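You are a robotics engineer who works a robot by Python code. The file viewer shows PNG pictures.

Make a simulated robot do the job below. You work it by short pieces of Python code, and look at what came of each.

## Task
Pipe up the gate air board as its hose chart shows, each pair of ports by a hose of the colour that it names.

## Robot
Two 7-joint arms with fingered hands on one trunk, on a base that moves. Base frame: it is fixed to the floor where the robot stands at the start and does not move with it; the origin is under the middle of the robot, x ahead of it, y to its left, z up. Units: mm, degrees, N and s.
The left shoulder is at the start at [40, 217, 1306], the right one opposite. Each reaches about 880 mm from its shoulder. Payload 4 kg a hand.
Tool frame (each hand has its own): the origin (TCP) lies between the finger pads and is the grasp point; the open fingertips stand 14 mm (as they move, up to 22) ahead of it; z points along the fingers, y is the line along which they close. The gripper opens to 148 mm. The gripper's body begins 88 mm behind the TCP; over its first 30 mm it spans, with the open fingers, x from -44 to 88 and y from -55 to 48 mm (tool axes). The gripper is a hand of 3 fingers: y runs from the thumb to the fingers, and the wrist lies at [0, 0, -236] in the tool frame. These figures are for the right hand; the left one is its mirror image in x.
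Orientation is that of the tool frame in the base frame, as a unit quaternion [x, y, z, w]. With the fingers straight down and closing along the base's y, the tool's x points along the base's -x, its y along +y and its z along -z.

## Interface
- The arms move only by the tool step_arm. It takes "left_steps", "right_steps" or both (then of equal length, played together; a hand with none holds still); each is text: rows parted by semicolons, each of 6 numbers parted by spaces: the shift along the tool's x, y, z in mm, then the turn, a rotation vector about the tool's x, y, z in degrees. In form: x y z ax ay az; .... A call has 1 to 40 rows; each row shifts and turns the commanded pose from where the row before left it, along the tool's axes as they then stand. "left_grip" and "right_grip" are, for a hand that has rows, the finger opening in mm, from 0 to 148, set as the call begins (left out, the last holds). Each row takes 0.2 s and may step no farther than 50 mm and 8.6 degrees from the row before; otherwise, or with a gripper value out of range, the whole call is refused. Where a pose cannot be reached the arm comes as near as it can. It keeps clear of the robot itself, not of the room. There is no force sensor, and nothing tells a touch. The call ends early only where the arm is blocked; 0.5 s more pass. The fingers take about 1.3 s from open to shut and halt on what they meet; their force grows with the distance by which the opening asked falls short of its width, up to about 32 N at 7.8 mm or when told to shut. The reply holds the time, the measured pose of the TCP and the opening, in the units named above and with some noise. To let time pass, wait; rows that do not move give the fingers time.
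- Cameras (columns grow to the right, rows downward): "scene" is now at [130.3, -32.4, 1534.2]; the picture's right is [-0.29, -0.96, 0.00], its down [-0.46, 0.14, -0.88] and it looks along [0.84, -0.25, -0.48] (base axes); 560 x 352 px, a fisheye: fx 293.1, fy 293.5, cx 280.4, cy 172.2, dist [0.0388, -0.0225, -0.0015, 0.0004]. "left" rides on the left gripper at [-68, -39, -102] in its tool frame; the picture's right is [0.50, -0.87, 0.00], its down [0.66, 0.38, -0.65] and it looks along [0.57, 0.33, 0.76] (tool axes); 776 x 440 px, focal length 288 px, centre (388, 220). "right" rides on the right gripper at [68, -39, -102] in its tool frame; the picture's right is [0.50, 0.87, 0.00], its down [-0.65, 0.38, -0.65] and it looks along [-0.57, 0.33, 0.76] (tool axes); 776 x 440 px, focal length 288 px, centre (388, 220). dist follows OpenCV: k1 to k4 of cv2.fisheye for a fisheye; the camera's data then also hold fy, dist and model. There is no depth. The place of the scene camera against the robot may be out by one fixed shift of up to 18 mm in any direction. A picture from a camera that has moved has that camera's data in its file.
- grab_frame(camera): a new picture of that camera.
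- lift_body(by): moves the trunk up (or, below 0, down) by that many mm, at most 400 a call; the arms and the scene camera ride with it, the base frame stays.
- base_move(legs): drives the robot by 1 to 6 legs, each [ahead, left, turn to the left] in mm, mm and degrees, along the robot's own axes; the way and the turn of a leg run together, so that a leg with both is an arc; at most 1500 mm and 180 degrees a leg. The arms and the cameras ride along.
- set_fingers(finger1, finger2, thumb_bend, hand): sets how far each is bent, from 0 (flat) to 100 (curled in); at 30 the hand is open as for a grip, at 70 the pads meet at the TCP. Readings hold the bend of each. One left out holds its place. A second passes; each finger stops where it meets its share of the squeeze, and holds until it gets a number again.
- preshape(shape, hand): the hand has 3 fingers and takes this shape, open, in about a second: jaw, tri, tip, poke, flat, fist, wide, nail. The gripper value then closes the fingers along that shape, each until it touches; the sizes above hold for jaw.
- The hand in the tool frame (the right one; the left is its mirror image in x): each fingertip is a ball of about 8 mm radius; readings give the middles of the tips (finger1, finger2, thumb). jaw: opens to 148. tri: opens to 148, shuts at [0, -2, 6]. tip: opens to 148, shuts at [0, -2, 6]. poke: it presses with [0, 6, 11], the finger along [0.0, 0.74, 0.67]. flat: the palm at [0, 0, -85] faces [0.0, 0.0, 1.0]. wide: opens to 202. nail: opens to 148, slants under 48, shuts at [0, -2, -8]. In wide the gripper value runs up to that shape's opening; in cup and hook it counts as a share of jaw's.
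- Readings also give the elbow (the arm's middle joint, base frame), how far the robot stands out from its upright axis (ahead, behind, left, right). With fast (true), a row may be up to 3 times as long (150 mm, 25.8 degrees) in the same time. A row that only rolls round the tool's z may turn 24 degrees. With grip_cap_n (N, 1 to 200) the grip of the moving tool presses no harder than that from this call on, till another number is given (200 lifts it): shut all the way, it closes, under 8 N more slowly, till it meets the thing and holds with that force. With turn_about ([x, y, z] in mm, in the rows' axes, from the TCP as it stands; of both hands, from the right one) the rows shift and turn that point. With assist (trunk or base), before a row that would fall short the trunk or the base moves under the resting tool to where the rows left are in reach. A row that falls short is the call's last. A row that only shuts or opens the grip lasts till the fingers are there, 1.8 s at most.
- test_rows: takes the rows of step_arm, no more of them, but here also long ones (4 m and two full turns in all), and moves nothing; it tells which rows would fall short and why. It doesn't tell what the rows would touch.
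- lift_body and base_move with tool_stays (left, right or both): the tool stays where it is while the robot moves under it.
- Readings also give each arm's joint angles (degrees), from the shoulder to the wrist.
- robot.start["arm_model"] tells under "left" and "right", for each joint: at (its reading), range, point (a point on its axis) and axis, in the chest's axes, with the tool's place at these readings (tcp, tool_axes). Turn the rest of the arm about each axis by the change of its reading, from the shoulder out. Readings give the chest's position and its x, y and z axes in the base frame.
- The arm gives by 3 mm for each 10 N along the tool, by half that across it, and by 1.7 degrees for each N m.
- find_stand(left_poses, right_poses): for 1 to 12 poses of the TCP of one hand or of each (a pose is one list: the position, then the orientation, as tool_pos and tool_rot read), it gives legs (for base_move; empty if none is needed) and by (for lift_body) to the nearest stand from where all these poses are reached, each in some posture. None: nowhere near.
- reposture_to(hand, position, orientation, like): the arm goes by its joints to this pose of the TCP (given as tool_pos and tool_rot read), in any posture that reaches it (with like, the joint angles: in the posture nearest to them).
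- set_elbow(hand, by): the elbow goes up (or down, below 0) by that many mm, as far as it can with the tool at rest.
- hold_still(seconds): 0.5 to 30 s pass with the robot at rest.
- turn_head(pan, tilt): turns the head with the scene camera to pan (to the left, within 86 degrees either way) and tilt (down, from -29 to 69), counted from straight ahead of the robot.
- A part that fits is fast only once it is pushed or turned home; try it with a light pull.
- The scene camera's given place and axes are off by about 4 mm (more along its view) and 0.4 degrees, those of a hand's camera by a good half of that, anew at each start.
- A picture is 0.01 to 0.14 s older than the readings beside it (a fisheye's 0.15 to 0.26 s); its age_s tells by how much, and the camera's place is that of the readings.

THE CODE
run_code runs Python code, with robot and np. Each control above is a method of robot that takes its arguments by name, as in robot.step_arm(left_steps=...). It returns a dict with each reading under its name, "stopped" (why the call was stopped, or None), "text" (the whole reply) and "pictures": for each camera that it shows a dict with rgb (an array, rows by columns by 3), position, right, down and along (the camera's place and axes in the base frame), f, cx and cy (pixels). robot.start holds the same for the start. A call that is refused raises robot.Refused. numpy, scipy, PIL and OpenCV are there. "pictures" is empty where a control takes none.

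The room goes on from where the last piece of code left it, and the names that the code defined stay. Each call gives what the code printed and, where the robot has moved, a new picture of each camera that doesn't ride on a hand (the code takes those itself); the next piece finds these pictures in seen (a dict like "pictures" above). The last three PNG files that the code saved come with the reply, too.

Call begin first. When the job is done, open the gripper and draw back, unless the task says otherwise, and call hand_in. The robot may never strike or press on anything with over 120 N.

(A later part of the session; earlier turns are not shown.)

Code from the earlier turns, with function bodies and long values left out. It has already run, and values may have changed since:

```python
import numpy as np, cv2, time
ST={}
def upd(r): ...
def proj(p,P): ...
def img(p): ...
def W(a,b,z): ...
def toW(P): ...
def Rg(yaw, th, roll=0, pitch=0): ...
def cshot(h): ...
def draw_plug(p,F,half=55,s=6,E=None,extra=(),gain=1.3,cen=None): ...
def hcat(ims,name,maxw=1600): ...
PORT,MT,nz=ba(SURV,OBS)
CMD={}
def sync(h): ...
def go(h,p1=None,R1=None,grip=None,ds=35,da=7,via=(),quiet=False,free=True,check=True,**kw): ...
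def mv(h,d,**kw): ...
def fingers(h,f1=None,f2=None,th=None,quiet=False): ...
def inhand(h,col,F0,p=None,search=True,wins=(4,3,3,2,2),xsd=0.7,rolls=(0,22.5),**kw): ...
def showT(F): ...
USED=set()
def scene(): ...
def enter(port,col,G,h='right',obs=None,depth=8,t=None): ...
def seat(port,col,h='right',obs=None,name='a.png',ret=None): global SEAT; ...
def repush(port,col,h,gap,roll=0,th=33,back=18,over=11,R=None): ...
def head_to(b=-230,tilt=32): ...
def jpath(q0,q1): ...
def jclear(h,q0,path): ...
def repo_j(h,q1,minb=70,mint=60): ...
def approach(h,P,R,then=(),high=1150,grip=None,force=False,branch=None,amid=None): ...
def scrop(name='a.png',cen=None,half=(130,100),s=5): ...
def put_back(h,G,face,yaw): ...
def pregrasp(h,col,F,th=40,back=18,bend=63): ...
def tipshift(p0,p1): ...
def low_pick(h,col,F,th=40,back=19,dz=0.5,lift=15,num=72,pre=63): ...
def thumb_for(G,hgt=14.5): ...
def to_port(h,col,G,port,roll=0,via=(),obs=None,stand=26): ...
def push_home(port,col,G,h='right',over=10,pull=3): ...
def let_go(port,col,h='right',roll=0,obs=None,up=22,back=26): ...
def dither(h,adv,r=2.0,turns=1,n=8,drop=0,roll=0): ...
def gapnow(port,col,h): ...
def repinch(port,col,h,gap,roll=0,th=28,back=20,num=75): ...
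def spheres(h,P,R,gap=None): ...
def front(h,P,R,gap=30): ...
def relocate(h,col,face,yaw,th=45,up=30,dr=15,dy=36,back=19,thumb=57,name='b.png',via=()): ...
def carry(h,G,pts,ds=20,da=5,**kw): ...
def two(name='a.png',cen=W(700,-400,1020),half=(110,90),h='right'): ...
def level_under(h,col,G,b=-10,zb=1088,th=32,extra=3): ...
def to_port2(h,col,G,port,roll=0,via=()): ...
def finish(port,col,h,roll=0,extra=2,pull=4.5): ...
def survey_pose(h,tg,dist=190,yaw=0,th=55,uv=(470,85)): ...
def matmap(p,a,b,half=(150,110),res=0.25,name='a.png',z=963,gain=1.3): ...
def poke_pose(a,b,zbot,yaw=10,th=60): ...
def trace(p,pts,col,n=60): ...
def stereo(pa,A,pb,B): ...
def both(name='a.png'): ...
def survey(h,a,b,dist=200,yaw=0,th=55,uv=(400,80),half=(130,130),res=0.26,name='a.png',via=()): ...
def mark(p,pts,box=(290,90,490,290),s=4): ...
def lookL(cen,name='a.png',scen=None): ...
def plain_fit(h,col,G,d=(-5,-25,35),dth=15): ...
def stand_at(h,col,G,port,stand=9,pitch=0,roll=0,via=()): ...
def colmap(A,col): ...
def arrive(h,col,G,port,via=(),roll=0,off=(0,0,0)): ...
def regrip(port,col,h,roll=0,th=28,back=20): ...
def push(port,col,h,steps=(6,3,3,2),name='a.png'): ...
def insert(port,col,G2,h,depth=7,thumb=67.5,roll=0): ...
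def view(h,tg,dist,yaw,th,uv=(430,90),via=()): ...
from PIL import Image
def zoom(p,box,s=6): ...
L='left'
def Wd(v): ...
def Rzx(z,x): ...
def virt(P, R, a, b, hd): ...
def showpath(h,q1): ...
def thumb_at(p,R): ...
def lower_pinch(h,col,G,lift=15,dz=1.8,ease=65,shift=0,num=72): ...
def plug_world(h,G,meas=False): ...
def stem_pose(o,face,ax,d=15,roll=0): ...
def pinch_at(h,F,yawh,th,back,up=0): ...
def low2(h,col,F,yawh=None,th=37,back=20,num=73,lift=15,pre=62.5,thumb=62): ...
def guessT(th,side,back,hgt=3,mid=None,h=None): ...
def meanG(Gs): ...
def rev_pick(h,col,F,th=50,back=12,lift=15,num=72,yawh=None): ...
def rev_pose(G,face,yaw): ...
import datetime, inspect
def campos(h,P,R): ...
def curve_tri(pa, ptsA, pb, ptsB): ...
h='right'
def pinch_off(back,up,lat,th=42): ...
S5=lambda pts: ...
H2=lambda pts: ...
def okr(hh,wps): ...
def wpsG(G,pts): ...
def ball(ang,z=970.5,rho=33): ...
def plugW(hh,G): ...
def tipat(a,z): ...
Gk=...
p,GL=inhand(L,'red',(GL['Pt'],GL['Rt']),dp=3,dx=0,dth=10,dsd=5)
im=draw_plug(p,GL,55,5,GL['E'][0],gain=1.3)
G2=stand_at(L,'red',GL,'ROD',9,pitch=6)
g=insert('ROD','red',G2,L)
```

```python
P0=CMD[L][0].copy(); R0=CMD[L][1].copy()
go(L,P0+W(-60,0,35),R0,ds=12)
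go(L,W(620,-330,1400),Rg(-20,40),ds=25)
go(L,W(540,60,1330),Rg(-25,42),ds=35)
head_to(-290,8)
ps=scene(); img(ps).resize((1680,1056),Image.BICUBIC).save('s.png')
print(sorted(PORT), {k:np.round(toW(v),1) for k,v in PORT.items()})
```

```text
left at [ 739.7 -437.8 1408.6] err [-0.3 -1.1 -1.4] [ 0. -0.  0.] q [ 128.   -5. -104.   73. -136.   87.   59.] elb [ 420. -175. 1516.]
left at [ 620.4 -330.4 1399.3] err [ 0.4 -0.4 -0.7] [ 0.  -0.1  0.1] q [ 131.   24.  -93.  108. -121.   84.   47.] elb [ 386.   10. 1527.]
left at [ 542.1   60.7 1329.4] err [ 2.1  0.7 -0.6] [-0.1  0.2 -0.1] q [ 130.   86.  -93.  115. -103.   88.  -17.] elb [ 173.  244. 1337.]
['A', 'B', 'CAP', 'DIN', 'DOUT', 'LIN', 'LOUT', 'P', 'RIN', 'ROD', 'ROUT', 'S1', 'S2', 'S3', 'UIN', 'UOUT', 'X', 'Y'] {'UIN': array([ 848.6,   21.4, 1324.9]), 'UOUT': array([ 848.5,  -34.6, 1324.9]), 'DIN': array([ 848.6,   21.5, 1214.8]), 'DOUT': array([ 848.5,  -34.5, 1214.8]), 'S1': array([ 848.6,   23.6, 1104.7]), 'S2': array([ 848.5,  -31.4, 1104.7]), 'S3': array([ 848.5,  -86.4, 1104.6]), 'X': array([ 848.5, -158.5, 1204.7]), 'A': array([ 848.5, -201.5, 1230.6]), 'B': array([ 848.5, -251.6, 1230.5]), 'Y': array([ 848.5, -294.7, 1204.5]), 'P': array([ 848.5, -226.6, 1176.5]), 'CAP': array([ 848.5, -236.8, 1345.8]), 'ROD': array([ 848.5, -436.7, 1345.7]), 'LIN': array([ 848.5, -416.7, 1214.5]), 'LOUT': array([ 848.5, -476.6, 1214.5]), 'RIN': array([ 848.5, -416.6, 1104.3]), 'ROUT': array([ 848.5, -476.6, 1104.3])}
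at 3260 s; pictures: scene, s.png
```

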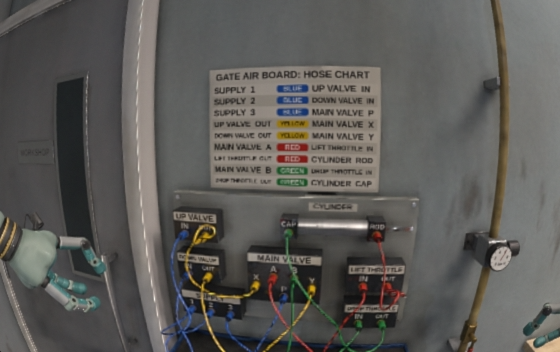

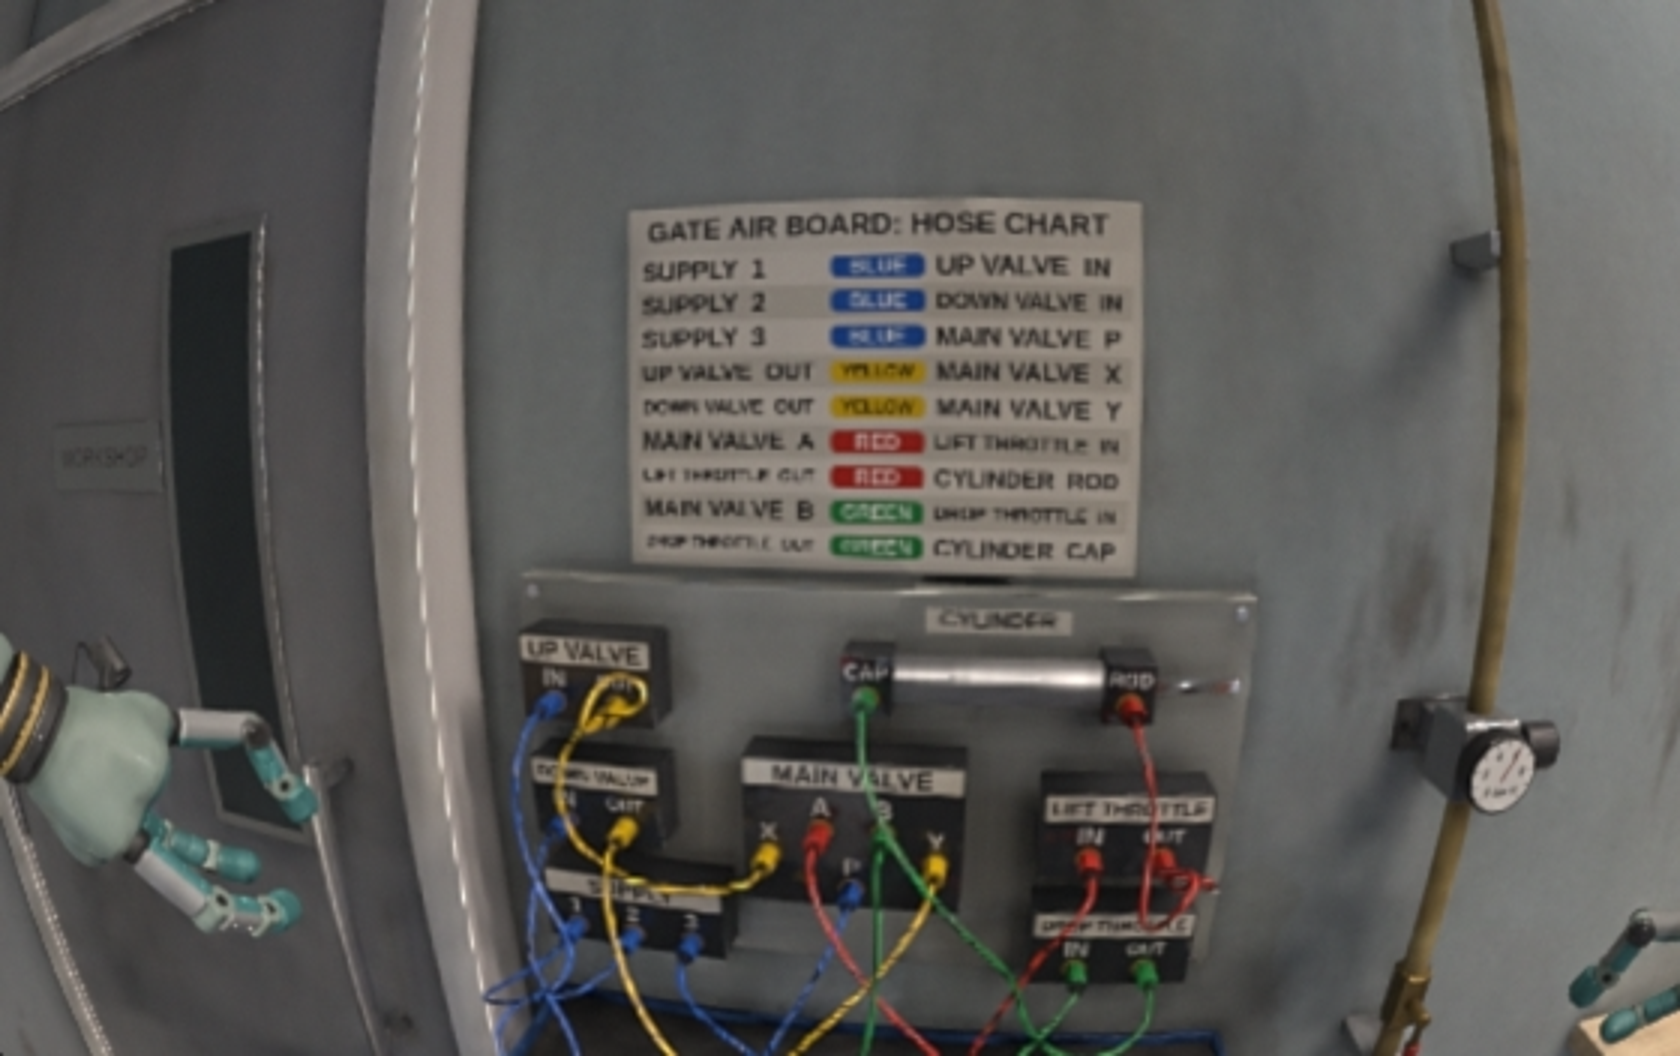

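```python
from PIL import ImageDraw
COL=dict(S1='blue',S2='blue',S3='blue',UIN='blue',DIN='blue',P='blue',UOUT='yellow',DOUT='yellow',X='yellow',Y='yellow',A='red',LIN='red',LOUT='red',ROD='red',B='green',RIN='green',ROUT='green',CAP='green')
def avgshot(hh,n=3):
    ps_=[cshot(hh) for _ in range(n)]; p=dict(ps_[-1]); p['rgb']=np.mean([q['rgb'] for q in ps_],0).astype(np.uint8); return p
def crops(p,names,gain=1.2):
    out=[]
    for k in names:
        c=proj(p,PORT[k]+W(-10,0,0)); d=np.linalg.norm(np.array(p['position'])-PORT[k]); r=int(34*288/d)
        if not (5<c[0]<771 and 5<c[1]<435): print(k,'out of view',c); continue
        im=Image.fromarray(np.clip(p['rgb']*float(gain),0,255).astype(np.uint8)).crop((int(c[0]-r),int(c[1]-r),int(c[0]+r),int(c[1]+r))).resize((380,380),Image.BICUBIC)
        ImageDraw.Draw(im).text((6,6),f'{k} {d:.0f}mm',fill=(255,255,255)); out.append(im)
    return out
fingers(L,50,50,50,quiet=True)
go(L,W(680,150,1330),Rg(-25,25),ds=30)
pA=avgshot(L); img(pA).resize((1552,880),Image.BICUBIC).save('l.png')
hcat(crops(pA,['UIN','UOUT','DIN','DOUT']),'a.png')
```

```text
left at [ 682.   150.9 1329.6] err [ 2.   0.9 -0.4] [ 0.1 -0.1  0.1] q [116.  79. -97.  85. -77.  55. -40.] elb [ 221.  237. 1345.]
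at 3264 s; pictures: scene, l.png, a.png
```

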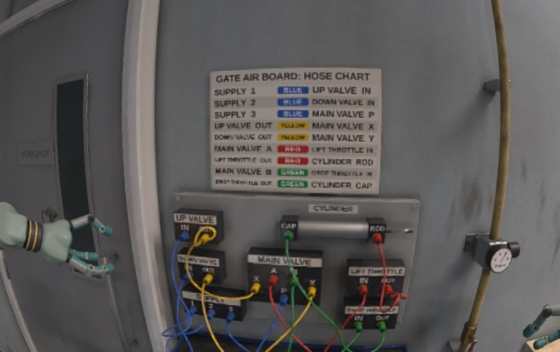

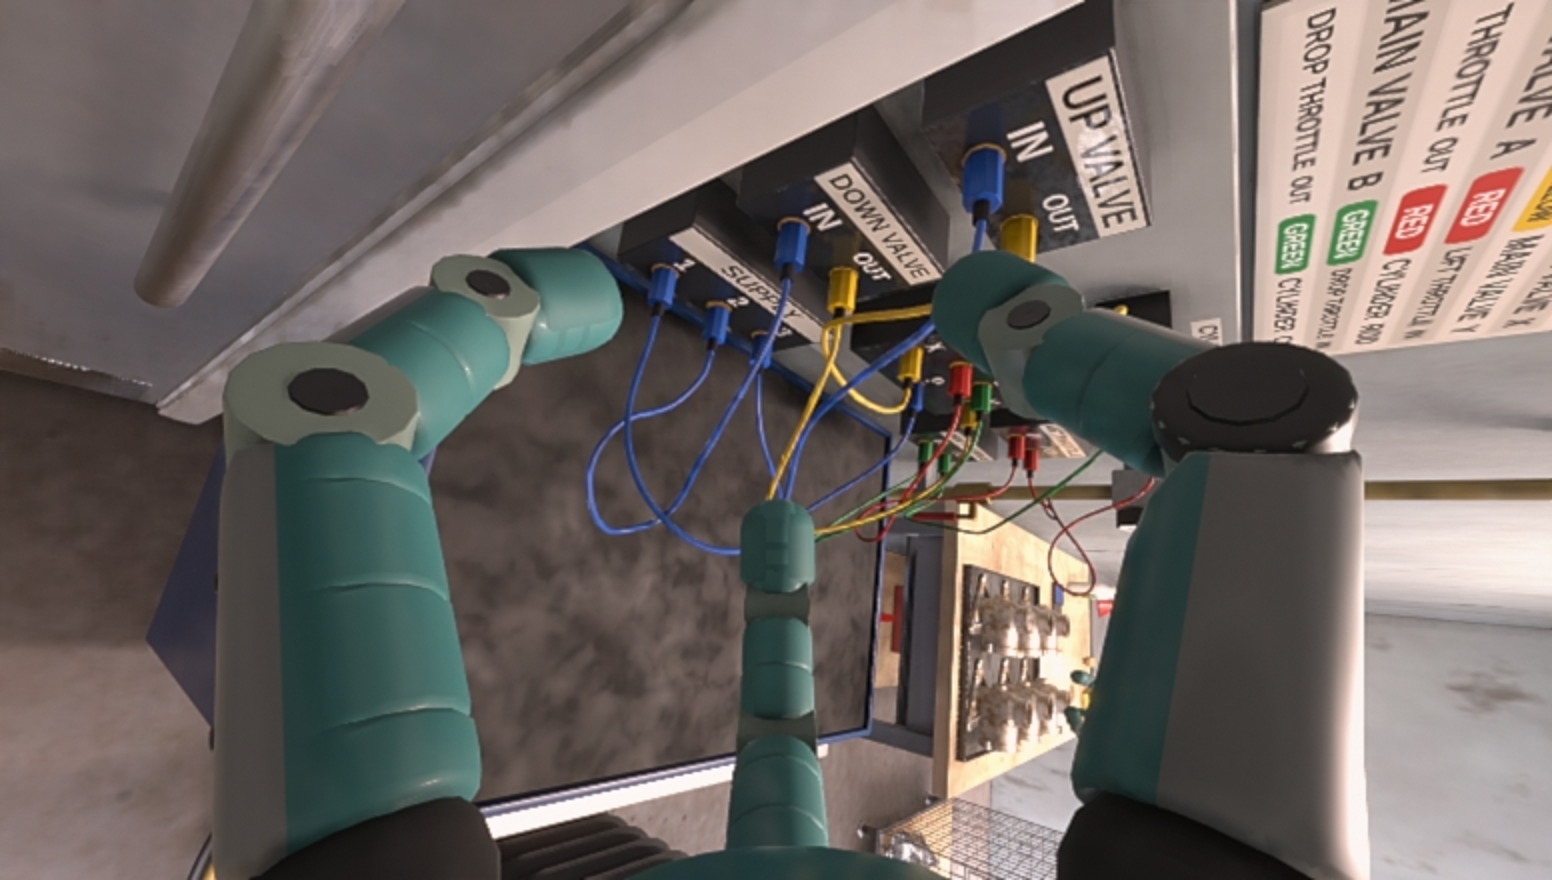

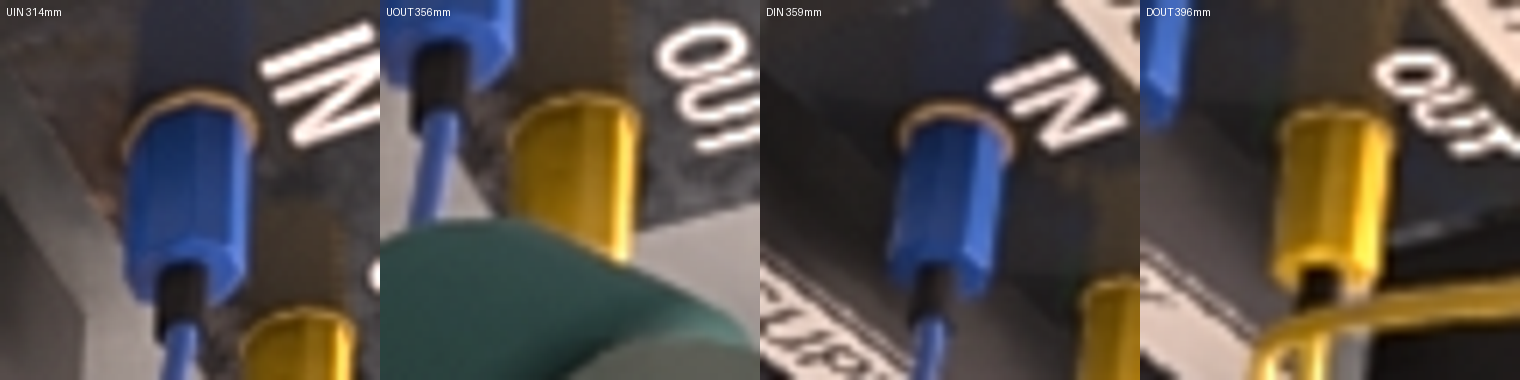

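```python
go(L,W(715,135,1150),Rg(-35,22),via=[(W(680,150,1230),Rg(-30,24))],ds=25)
pB=avgshot(L); img(pB).resize((1552,880),Image.BICUBIC).save('l.png')
hcat(crops(pB,['S1','S2','S3','DIN']),'a.png')
hcat(crops(pB,['DOUT','X','P','A']),'b.png')
```

```text
left at [ 713.4  134.9 1148. ] err [-1.6 -0.1 -2. ] [-0.2  0.  -0. ] q [ 85.  74. -95.  73. -32.  42. -88.] elb [ 259.  228. 1286.]
at 3269 s; pictures: scene, l.png, a.png, b.png
```

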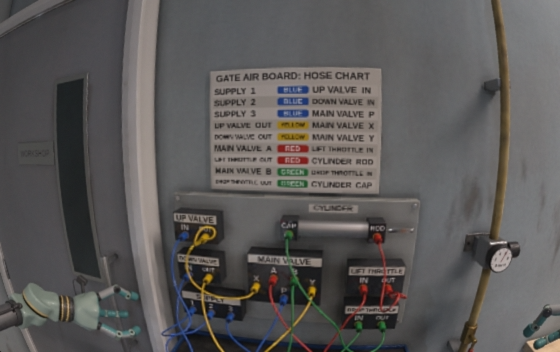

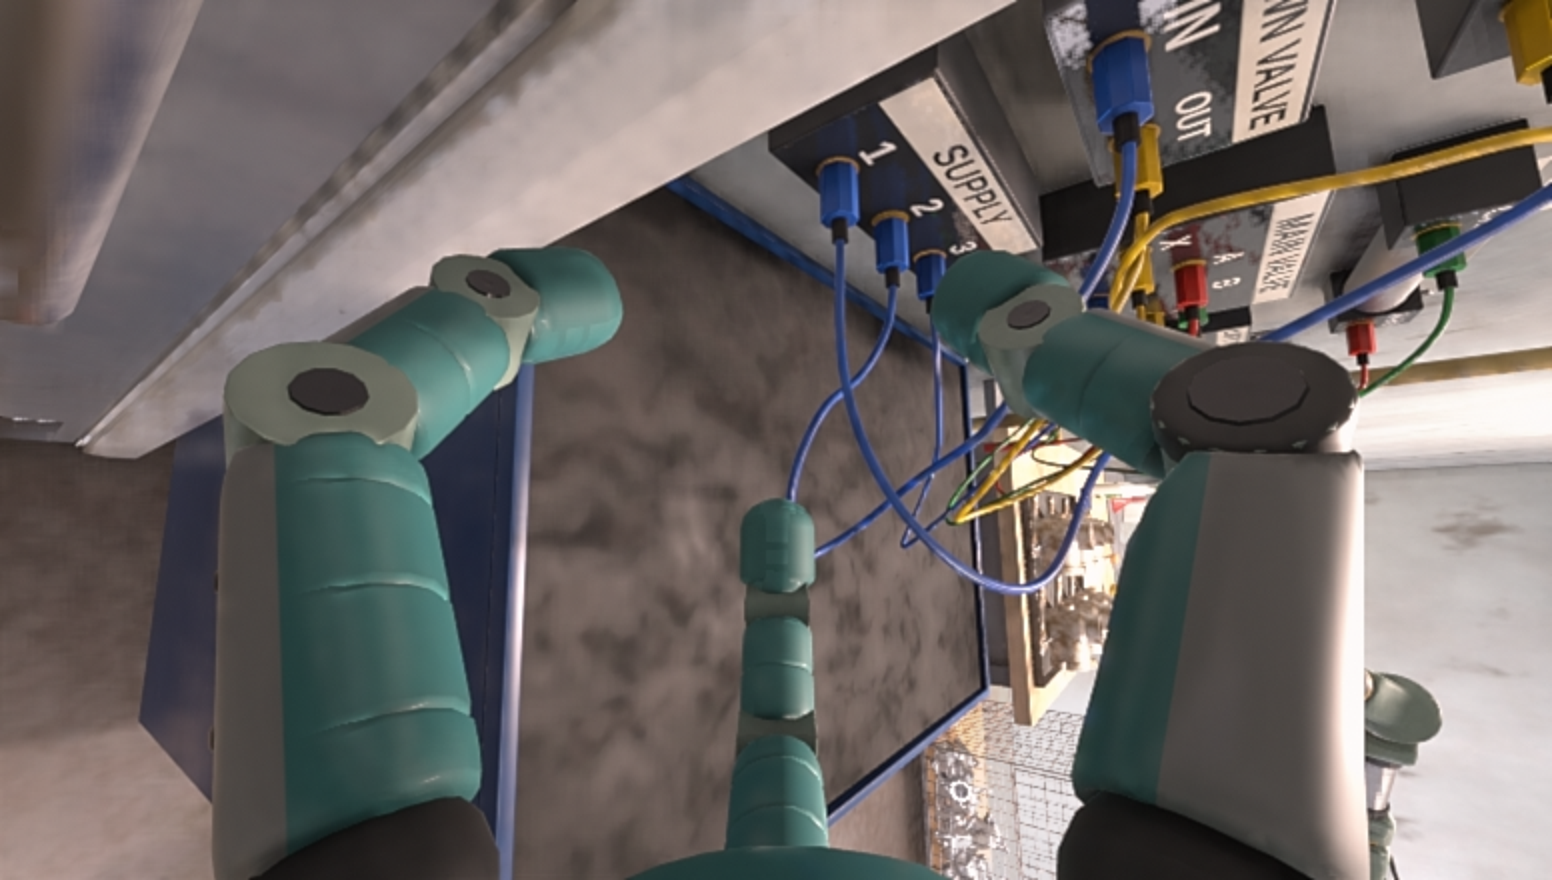

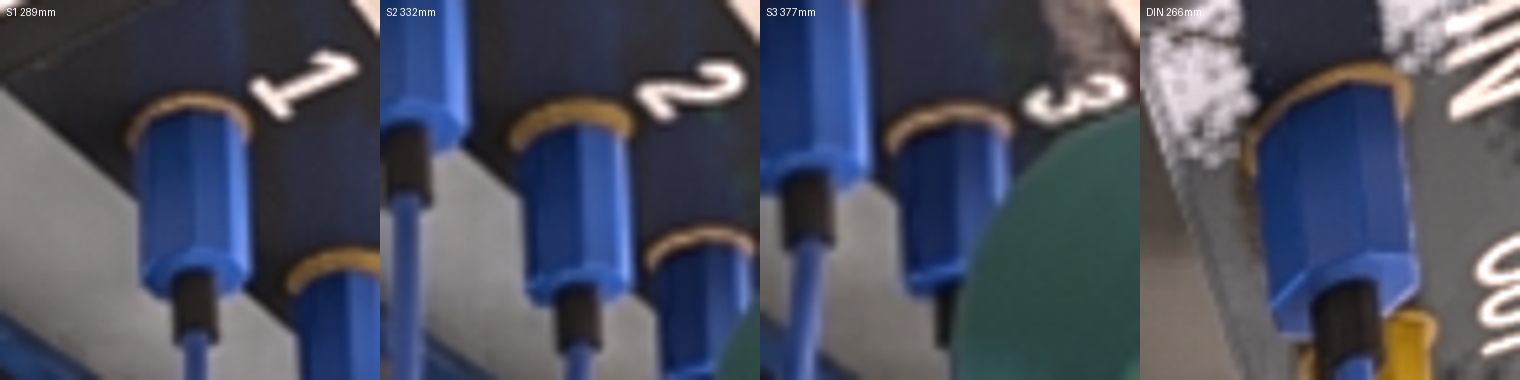

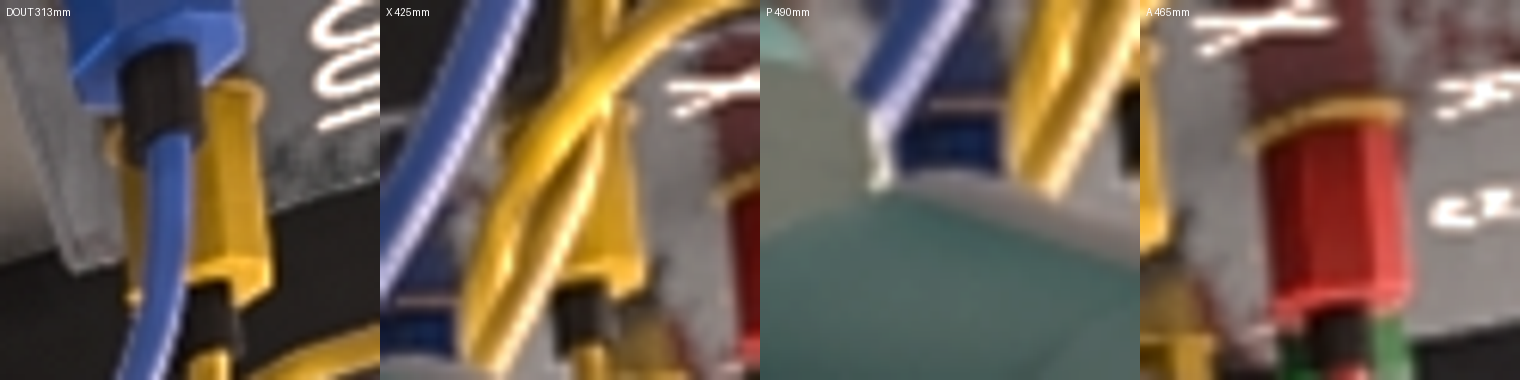

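```python
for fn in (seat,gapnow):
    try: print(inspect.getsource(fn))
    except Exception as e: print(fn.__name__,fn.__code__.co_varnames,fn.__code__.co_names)
ims=[]
for k in ('S1','S2','S3','DIN','A'):
    try:
        g,im=gapnow(k,COL[k],L); ims.append(im)
    except Exception as e: print(k,e)
hcat(ims[:4],'a.png')
```

```text
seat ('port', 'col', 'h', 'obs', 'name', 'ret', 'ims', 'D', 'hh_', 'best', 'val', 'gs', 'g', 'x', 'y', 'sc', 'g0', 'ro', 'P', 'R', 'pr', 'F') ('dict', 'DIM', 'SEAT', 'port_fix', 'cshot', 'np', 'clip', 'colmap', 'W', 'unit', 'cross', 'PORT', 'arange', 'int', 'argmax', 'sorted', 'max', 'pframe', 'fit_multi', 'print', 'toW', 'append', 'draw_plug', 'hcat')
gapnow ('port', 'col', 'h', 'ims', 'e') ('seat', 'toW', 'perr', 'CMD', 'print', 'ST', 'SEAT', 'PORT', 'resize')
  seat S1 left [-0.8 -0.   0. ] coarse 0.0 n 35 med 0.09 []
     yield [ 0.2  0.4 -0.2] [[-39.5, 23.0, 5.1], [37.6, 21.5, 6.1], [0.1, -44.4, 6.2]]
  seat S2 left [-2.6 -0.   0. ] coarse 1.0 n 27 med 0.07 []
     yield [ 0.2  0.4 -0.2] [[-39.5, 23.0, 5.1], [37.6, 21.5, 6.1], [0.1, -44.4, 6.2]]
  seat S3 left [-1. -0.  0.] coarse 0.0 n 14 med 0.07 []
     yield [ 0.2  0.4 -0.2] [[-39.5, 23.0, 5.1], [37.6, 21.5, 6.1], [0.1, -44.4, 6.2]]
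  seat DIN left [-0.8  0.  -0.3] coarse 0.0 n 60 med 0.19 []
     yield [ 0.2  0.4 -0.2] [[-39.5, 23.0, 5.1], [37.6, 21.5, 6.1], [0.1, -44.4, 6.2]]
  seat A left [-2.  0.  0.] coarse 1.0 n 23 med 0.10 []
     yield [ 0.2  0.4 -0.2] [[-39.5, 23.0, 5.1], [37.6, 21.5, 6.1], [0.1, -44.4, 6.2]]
at 3271 s; pictures: scene, a.png
```

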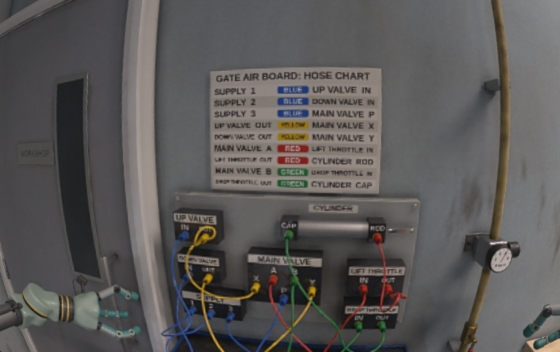

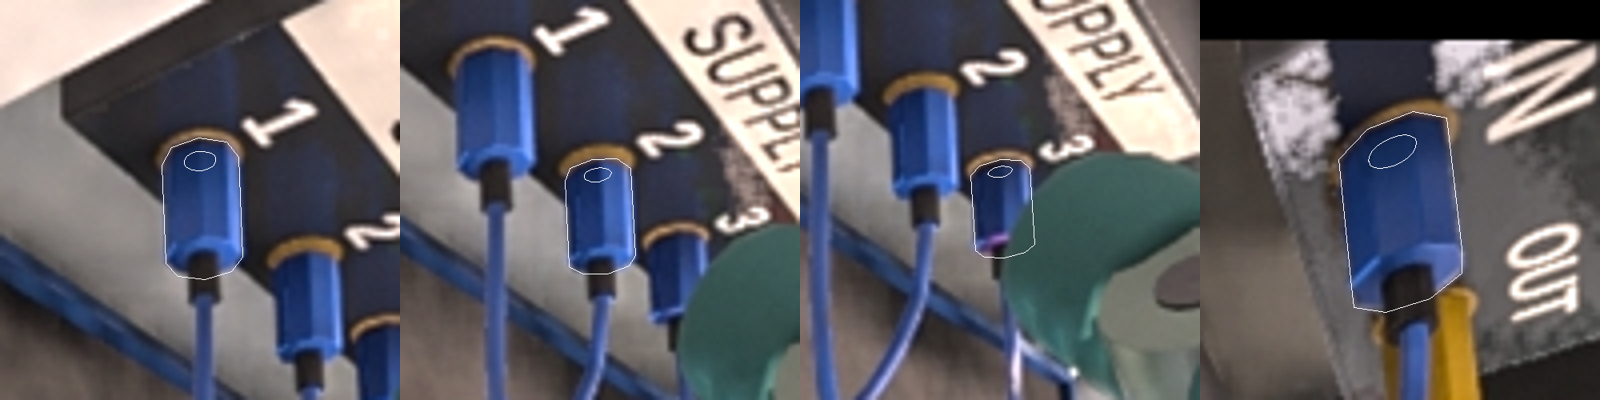

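```python
go(L,W(560,120,1300),Rg(-25,40),via=[(W(660,160,1190),Rg(-30,26))],ds=30)
fingers(h,50,50,50,quiet=True)
go(h,W(700,-620,1180),Rg(35,22),via=[(W(620,-660,1200),Rg(42,32))],ds=25)
pC=avgshot(h); img(pC).resize((1552,880),Image.BICUBIC).save('r.png')
hcat(crops(pC,['ROUT','RIN','LOUT','LIN'],1.4),'a.png')
hcat(crops(pC,['Y','B','P','A'],1.4),'b.png')
for k in ('ROUT','RIN','LOUT','LIN','Y','B','P','A'):
    try: g,im=gapnow(k,COL[k],h)
    except Exception as e: print(k,e)
```

```text
left at [ 561.   120.  1298.6] err [ 1.  -0.  -1.4] [-0.1 -0.   0.1] q [115.  90. -85. 107. -99.  80. -28.] elb [ 157.  249. 1319.]
right at [ 698.6 -620.  1180.3] err [-1.4 -0.   0.3] [-0.2  0.3  0.1] q [ 108.   70. -119.  108.  -99.   10.    7.] elb [ 282. -882. 1337.]
  seat ROUT right [-1.6 -0.5 -0.7] coarse 0.0 n 27 med 0.25 []
     yield [-0.3 -0.7  1.3] [[38.8, 22.4, 6.0], [-39.2, 23.3, 4.6], [0.1, -44.1, 6.1]]
  seat RIN right [-1.9 -0.5 -1. ] coarse 0.0 n 24 med 0.27 []
     yield [-0.3 -0.7  1.2] [[38.8, 22.4, 6.0], [-39.2, 23.3, 4.6], [0.1, -44.1, 6.1]]
  seat LOUT right [-0.4 -0.2 -1.1] coarse 0.0 n 32 med 0.23 []
     yield [-0.3 -0.7  1.2] [[38.8, 22.4, 6.0], [-39.2, 23.3, 4.6], [0.1, -44.1, 6.1]]
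  seat LIN right [-1.5 -0.1 -0.9] coarse 12.0 n 25 med 0.25 []
     yield [-0.3 -0.7  1.2] [[38.8, 22.4, 6.0], [-39.2, 23.3, 4.6], [0.1, -44.1, 6.1]]
  seat Y right [-0.3  0.   0.2] coarse 1.0 n 18 med 0.14 []
     yield [-0.3 -0.7  1.2] [[38.8, 22.4, 6.0], [-39.2, 23.3, 4.6], [0.1, -44.1, 6.1]]
  seat B right [ 0.5 -0.  -0.4] coarse 0.0 n 13 med 0.20 []
     yield [-0.3 -0.7  1.2] [[38.8, 22.4, 6.0], [-39.2, 23.3, 4.6], [0.1, -44.1, 6.1]]
     yield [-0.3 -0.7  1.2] [[38.8, 22.4, 6.0], [-39.2, 23.3, 4.6], [0.1, -44.1, 6.1]]
     yield [-0.3 -0.7  1.2] [[38.8, 22.4, 6.0], [-39.2, 23.3, 4.6], [0.1, -44.1, 6.1]]
at 3283 s; pictures: scene, r.png, a.png, b.png
```

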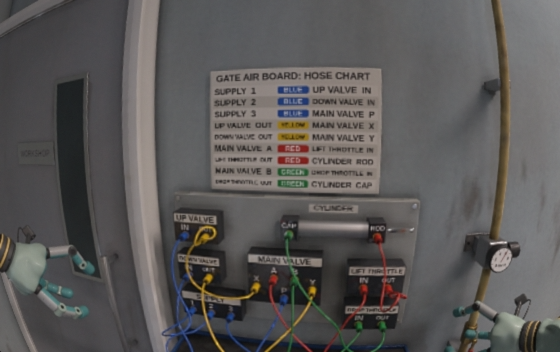

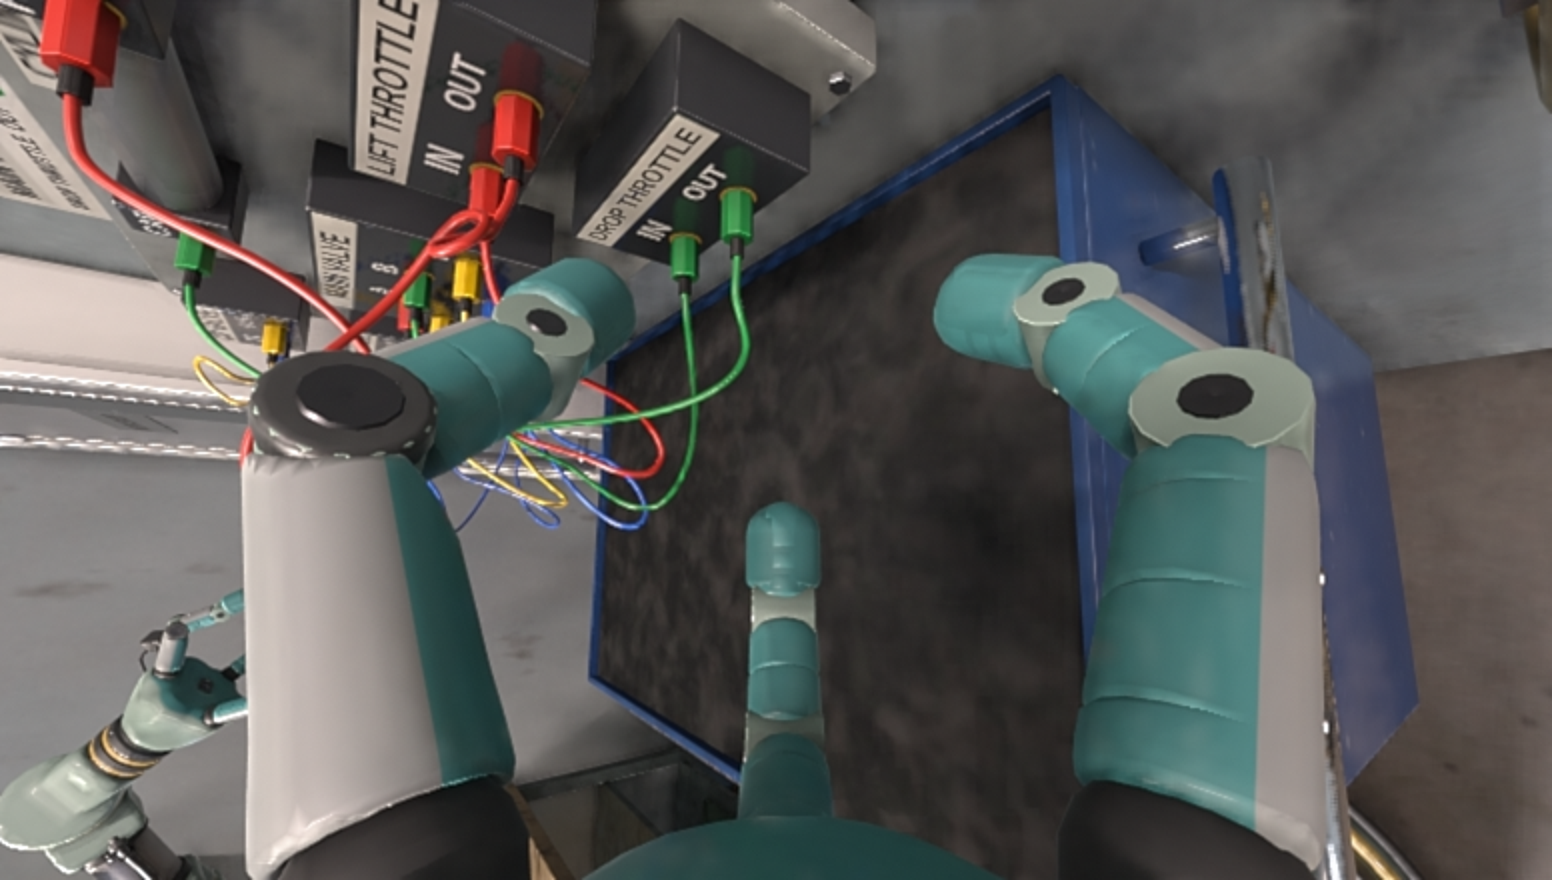

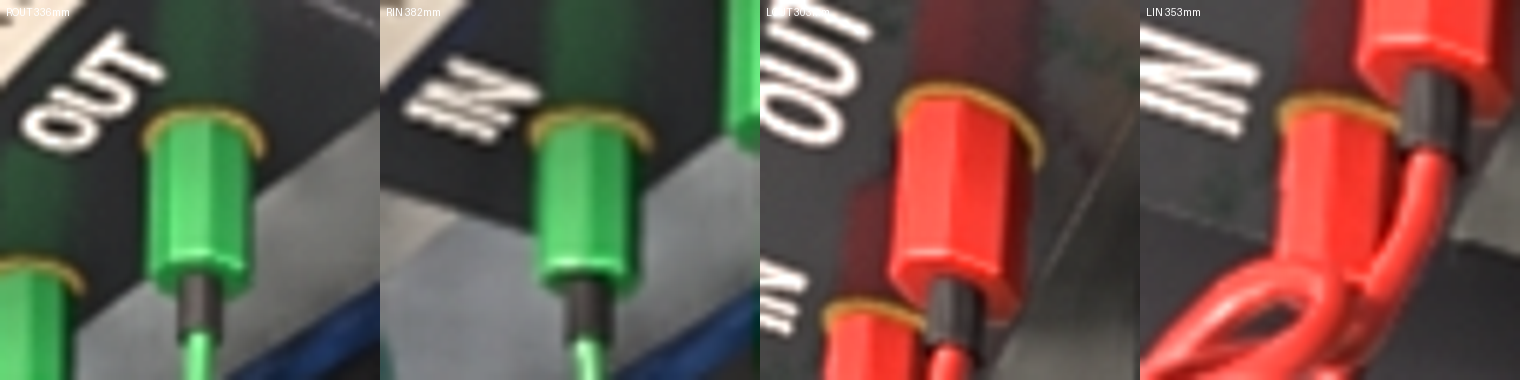

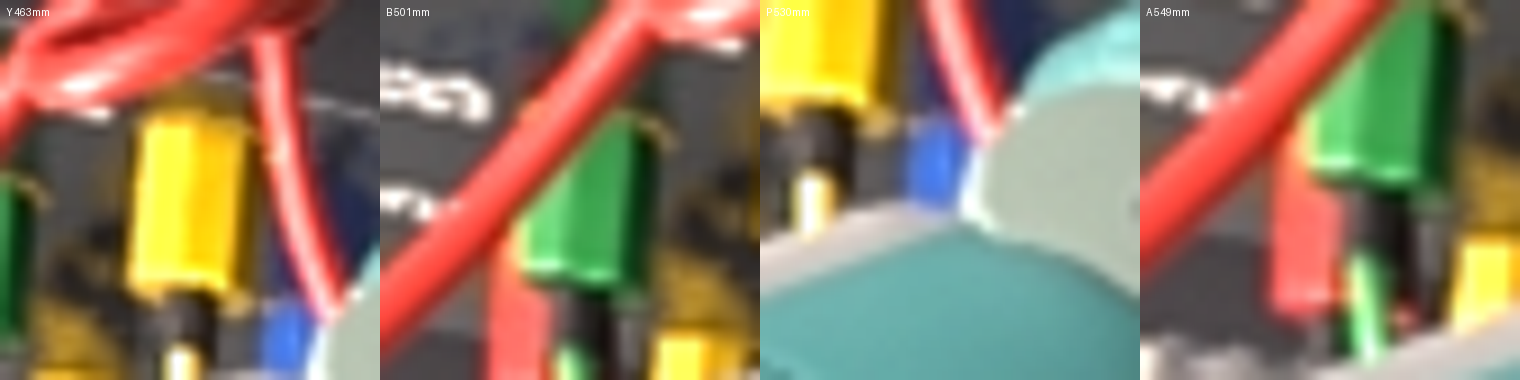

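```python
go(h,W(560,-720,1230),Rg(50,42),via=[(W(620,-660,1200),Rg(42,32))],ds=30)
fingers(L,59,59,57,quiet=True)
PA=PORT['A']+W(-47,0,30)
wp=[(W(620,-100,1330),Rg(-15,36)),(PA+W(-70,10,40),Rg(-4,30))]
print(okr(L,wp+[(PA,Rg(0,28)),(PA+W(35,0,-22),Rg(0,28))]))
go(L,*wp[-1],via=wp[:-1],ds=25)
p=cshot(L); img(p).save('l.png')
go(L,PA,Rg(0,28),ds=10)
g,im=gapnow('A','red',L); p=cshot(L); hcat([img(p),im],'a.png')
```

```text
right at [ 559.9 -720.5 1229.9] err [-0.1 -0.5 -0.1] [ 0.1 -0.  -0. ] q [ 120.   87. -106.  105.  -80.   73.  -55.] elb [ 179. -914. 1322.]
ok
left at [ 729.1 -191.8 1300.9] err [-2.5 -0.2  0.3] [-0.  -0.2 -0.1] q [ 108.   38.  -93.  113. -158.   89.   52.] elb [ 419.   84. 1398.]
left at [ 800.4 -200.8 1261.1] err [-1.2  0.7  0.5] [ 0.2  0.2 -0.1] q [ 101.   30.  -93.   98. -164.   83.   54.] elb [ 452.   45. 1366.]
  seat A left [-3.4 -0.   0.2] coarse 0.0 n 58 med 0.08 []
     yield [ 0.8 -0.2  0.4] [[-24.8, 14.4, 5.2], [25.7, 14.4, 6.0], [0.4, -33.3, 6.2]]
at 3294 s; pictures: scene, l.png, a.png
```

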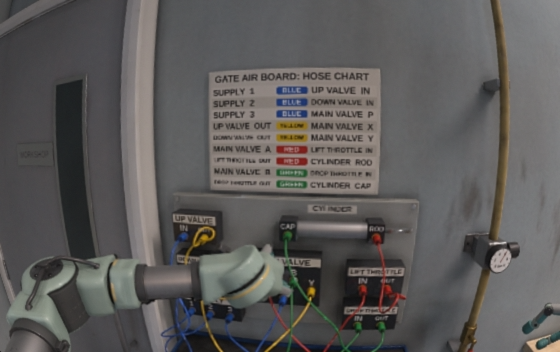

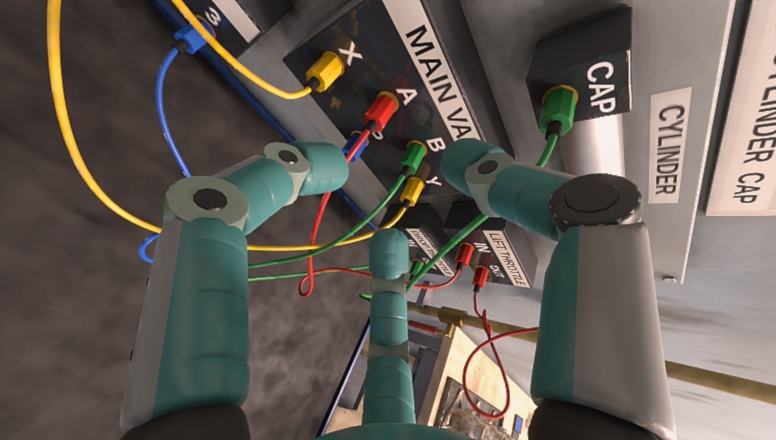

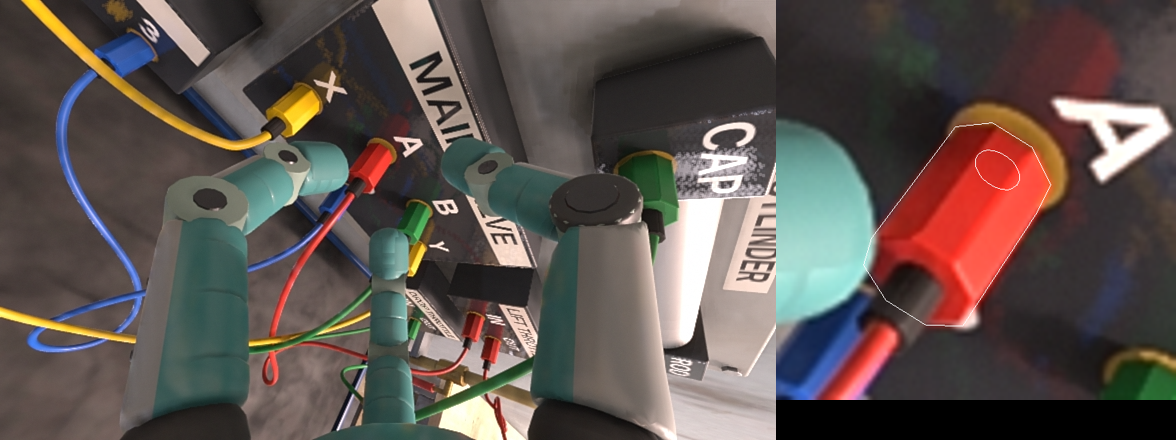

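```python
r=robot.lift_body(by=-80,tool_stays='left'); upd(r); sync(L); sync(h); print(r['stopped'],ST['left_joint angles'])
go(L,PA,Rg(0,28),ds=5)
print(okr(L,[(PA+W(35,0,-24),Rg(0,28))]))
fingers(L,61,61,62,quiet=True)
repinch('A','red',L,2.6,roll=0,back=20)
g=push('A','red',L,steps=(6,2,2),name='c.png')
```

```text
None [109.6, 28.9, -91.7, 92.6, -154.0, 84.2, 46.5]
left at [ 802.6 -202.  1258.9] err [ 1.  -0.5 -1.7] [-0.4 -0.3 -0.1] q [ 109.   29.  -92.   94. -155.   84.   48.] elb [ 444.   37. 1332.]
ok
left bend [67.0, 67.0, 66.0] tips [[-14.1, 4.3, 6.4], [13.9, 4.4, 5.8], [0.5, -14.3, 6.0]]
  seat A left [ 0.5  0.6 -0.1] coarse 0.0 n 20 med 0.40 []
     yield [-3.  -1.9 -0.1] [[-13.4, 5.7, 6.3], [12.8, 6.8, 5.6], [0.0, -10.3, 5.2]]
gap -0.5290306798596821
at 3308 s; pictures: scene, c.png
```

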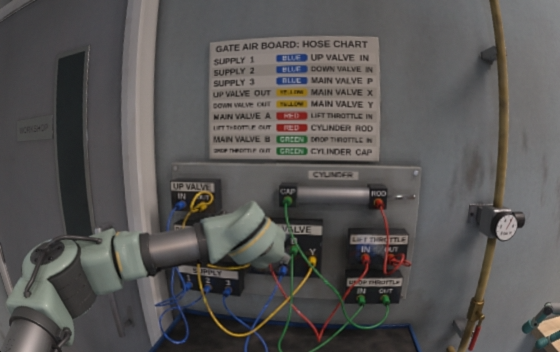

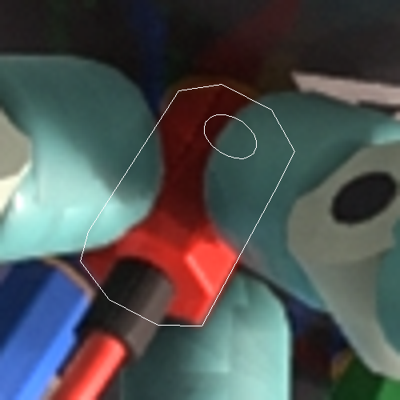

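```python
finish('A','red',L,0,extra=3,pull=3.5)
pD=avgshot(L); hcat(crops(pD,['A','X','B','CAP']),'b.png')
for k in ('A','X','B'):
    try: g,im=gapnow(k,COL[k],L)
    except Exception as e: print(k,e)
```

```text
push yield [-4.2 -0.4  1.7]
  seat A left [ 0.4  0.3 -0.3] coarse 1.0 n 21 med 0.13 []
     yield [ 1.8 -1.3 -2.4] [[-12.5, 2.6, 5.9], [13.5, 4.4, 5.6], [-0.8, -14.3, 7.3]]
  gap under pull -0.3585802931788539
  seat A left [-0.1  0.6 -0.2] coarse 0.0 n 62 med 0.08 []
  seat A left [-0.   0.6 -0.2] coarse 0.0 n 62 med 0.06 []
     yield [-0.3 -0.2 -0.5] [[-26.6, 16.5, 6.2], [28.1, 15.3, 6.4], [0.0, -34.2, 5.8]]
  seat X left [-0.5  1.1 -0.2] coarse 1.0 n 42 med 0.08 []
     yield [-0.3 -0.2 -0.5] [[-26.6, 16.5, 6.2], [28.1, 15.3, 6.4], [0.0, -34.2, 5.8]]
  seat B left [-0. -0.  0.] coarse 0.0 n 46 med 0.11 []
     yield [-0.3 -0.2 -0.5] [[-26.6, 16.5, 6.2], [28.1, 15.3, 6.4], [0.0, -34.2, 5.8]]
at 3321 s; pictures: scene, a.png, b.png
```

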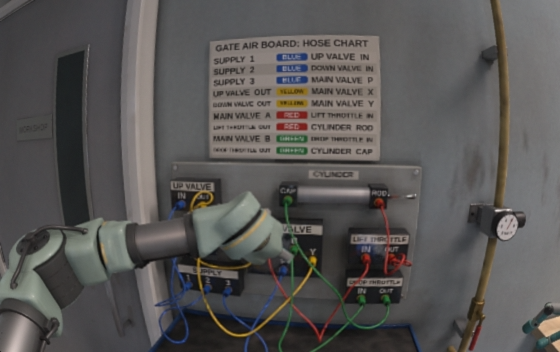

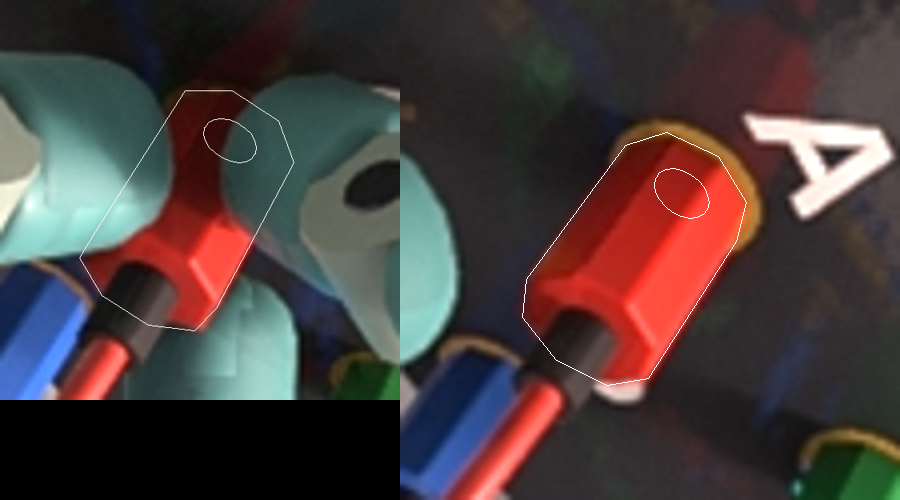

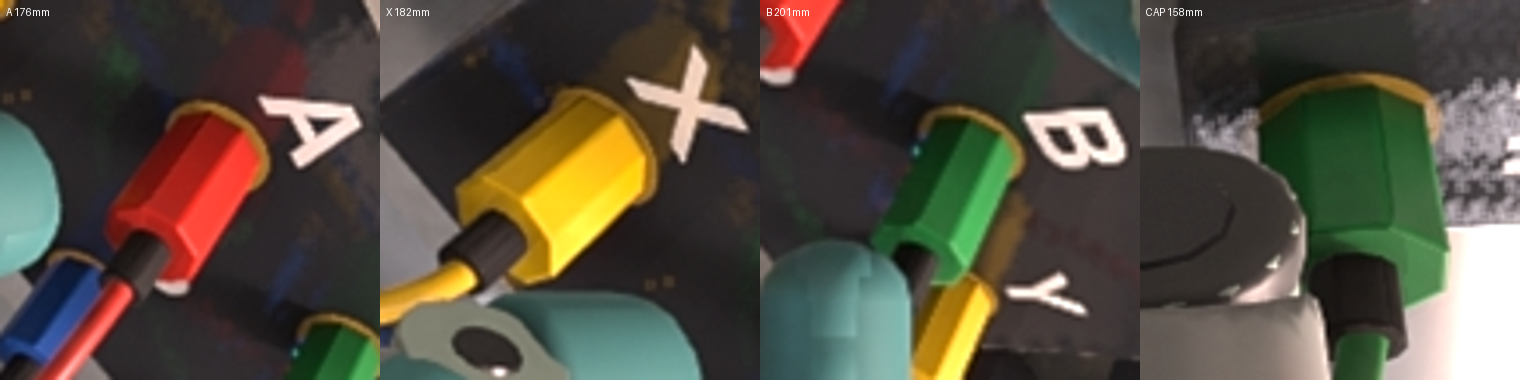

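```python
go(L,PA+W(-70,10,40),Rg(-4,30),ds=10)
PL=PORT['LIN']+W(-70,35,35)
wp=[(W(640,-200,1330),Rg(-15,34)),(W(650,-330,1310),Rg(-20,34)),(PL+W(-50,15,25),Rg(-22,32))]
print(okr(L,wp+[(PL,Rg(-22,30))]))
go(L,*wp[-1],via=wp[:-1],ds=20)
p=cshot(L); img(p).resize((1552,880),Image.BICUBIC).save('l.png')
head_to(-330,18); ps=scene(); zoom(ps,(180,60,460,320),4).save('s.png')
```

```text
left at [ 730.9 -189.8 1301.5] err [-0.6  1.7  0.9] [-0.2  0.1  0.2] q [ 116.   36.  -88.  105. -148.   91.   43.] elb [ 410.   73. 1360.]
ok
left at [ 728.5 -367.1 1275. ] err [ 0.  -0.4  0.5] [0.2 0.1 0.1] q [ 110.   19.  -85.   96. -144.   82.   40.] elb [ 460.  -28. 1346.]
at 3329 s; pictures: scene, l.png, s.png
```

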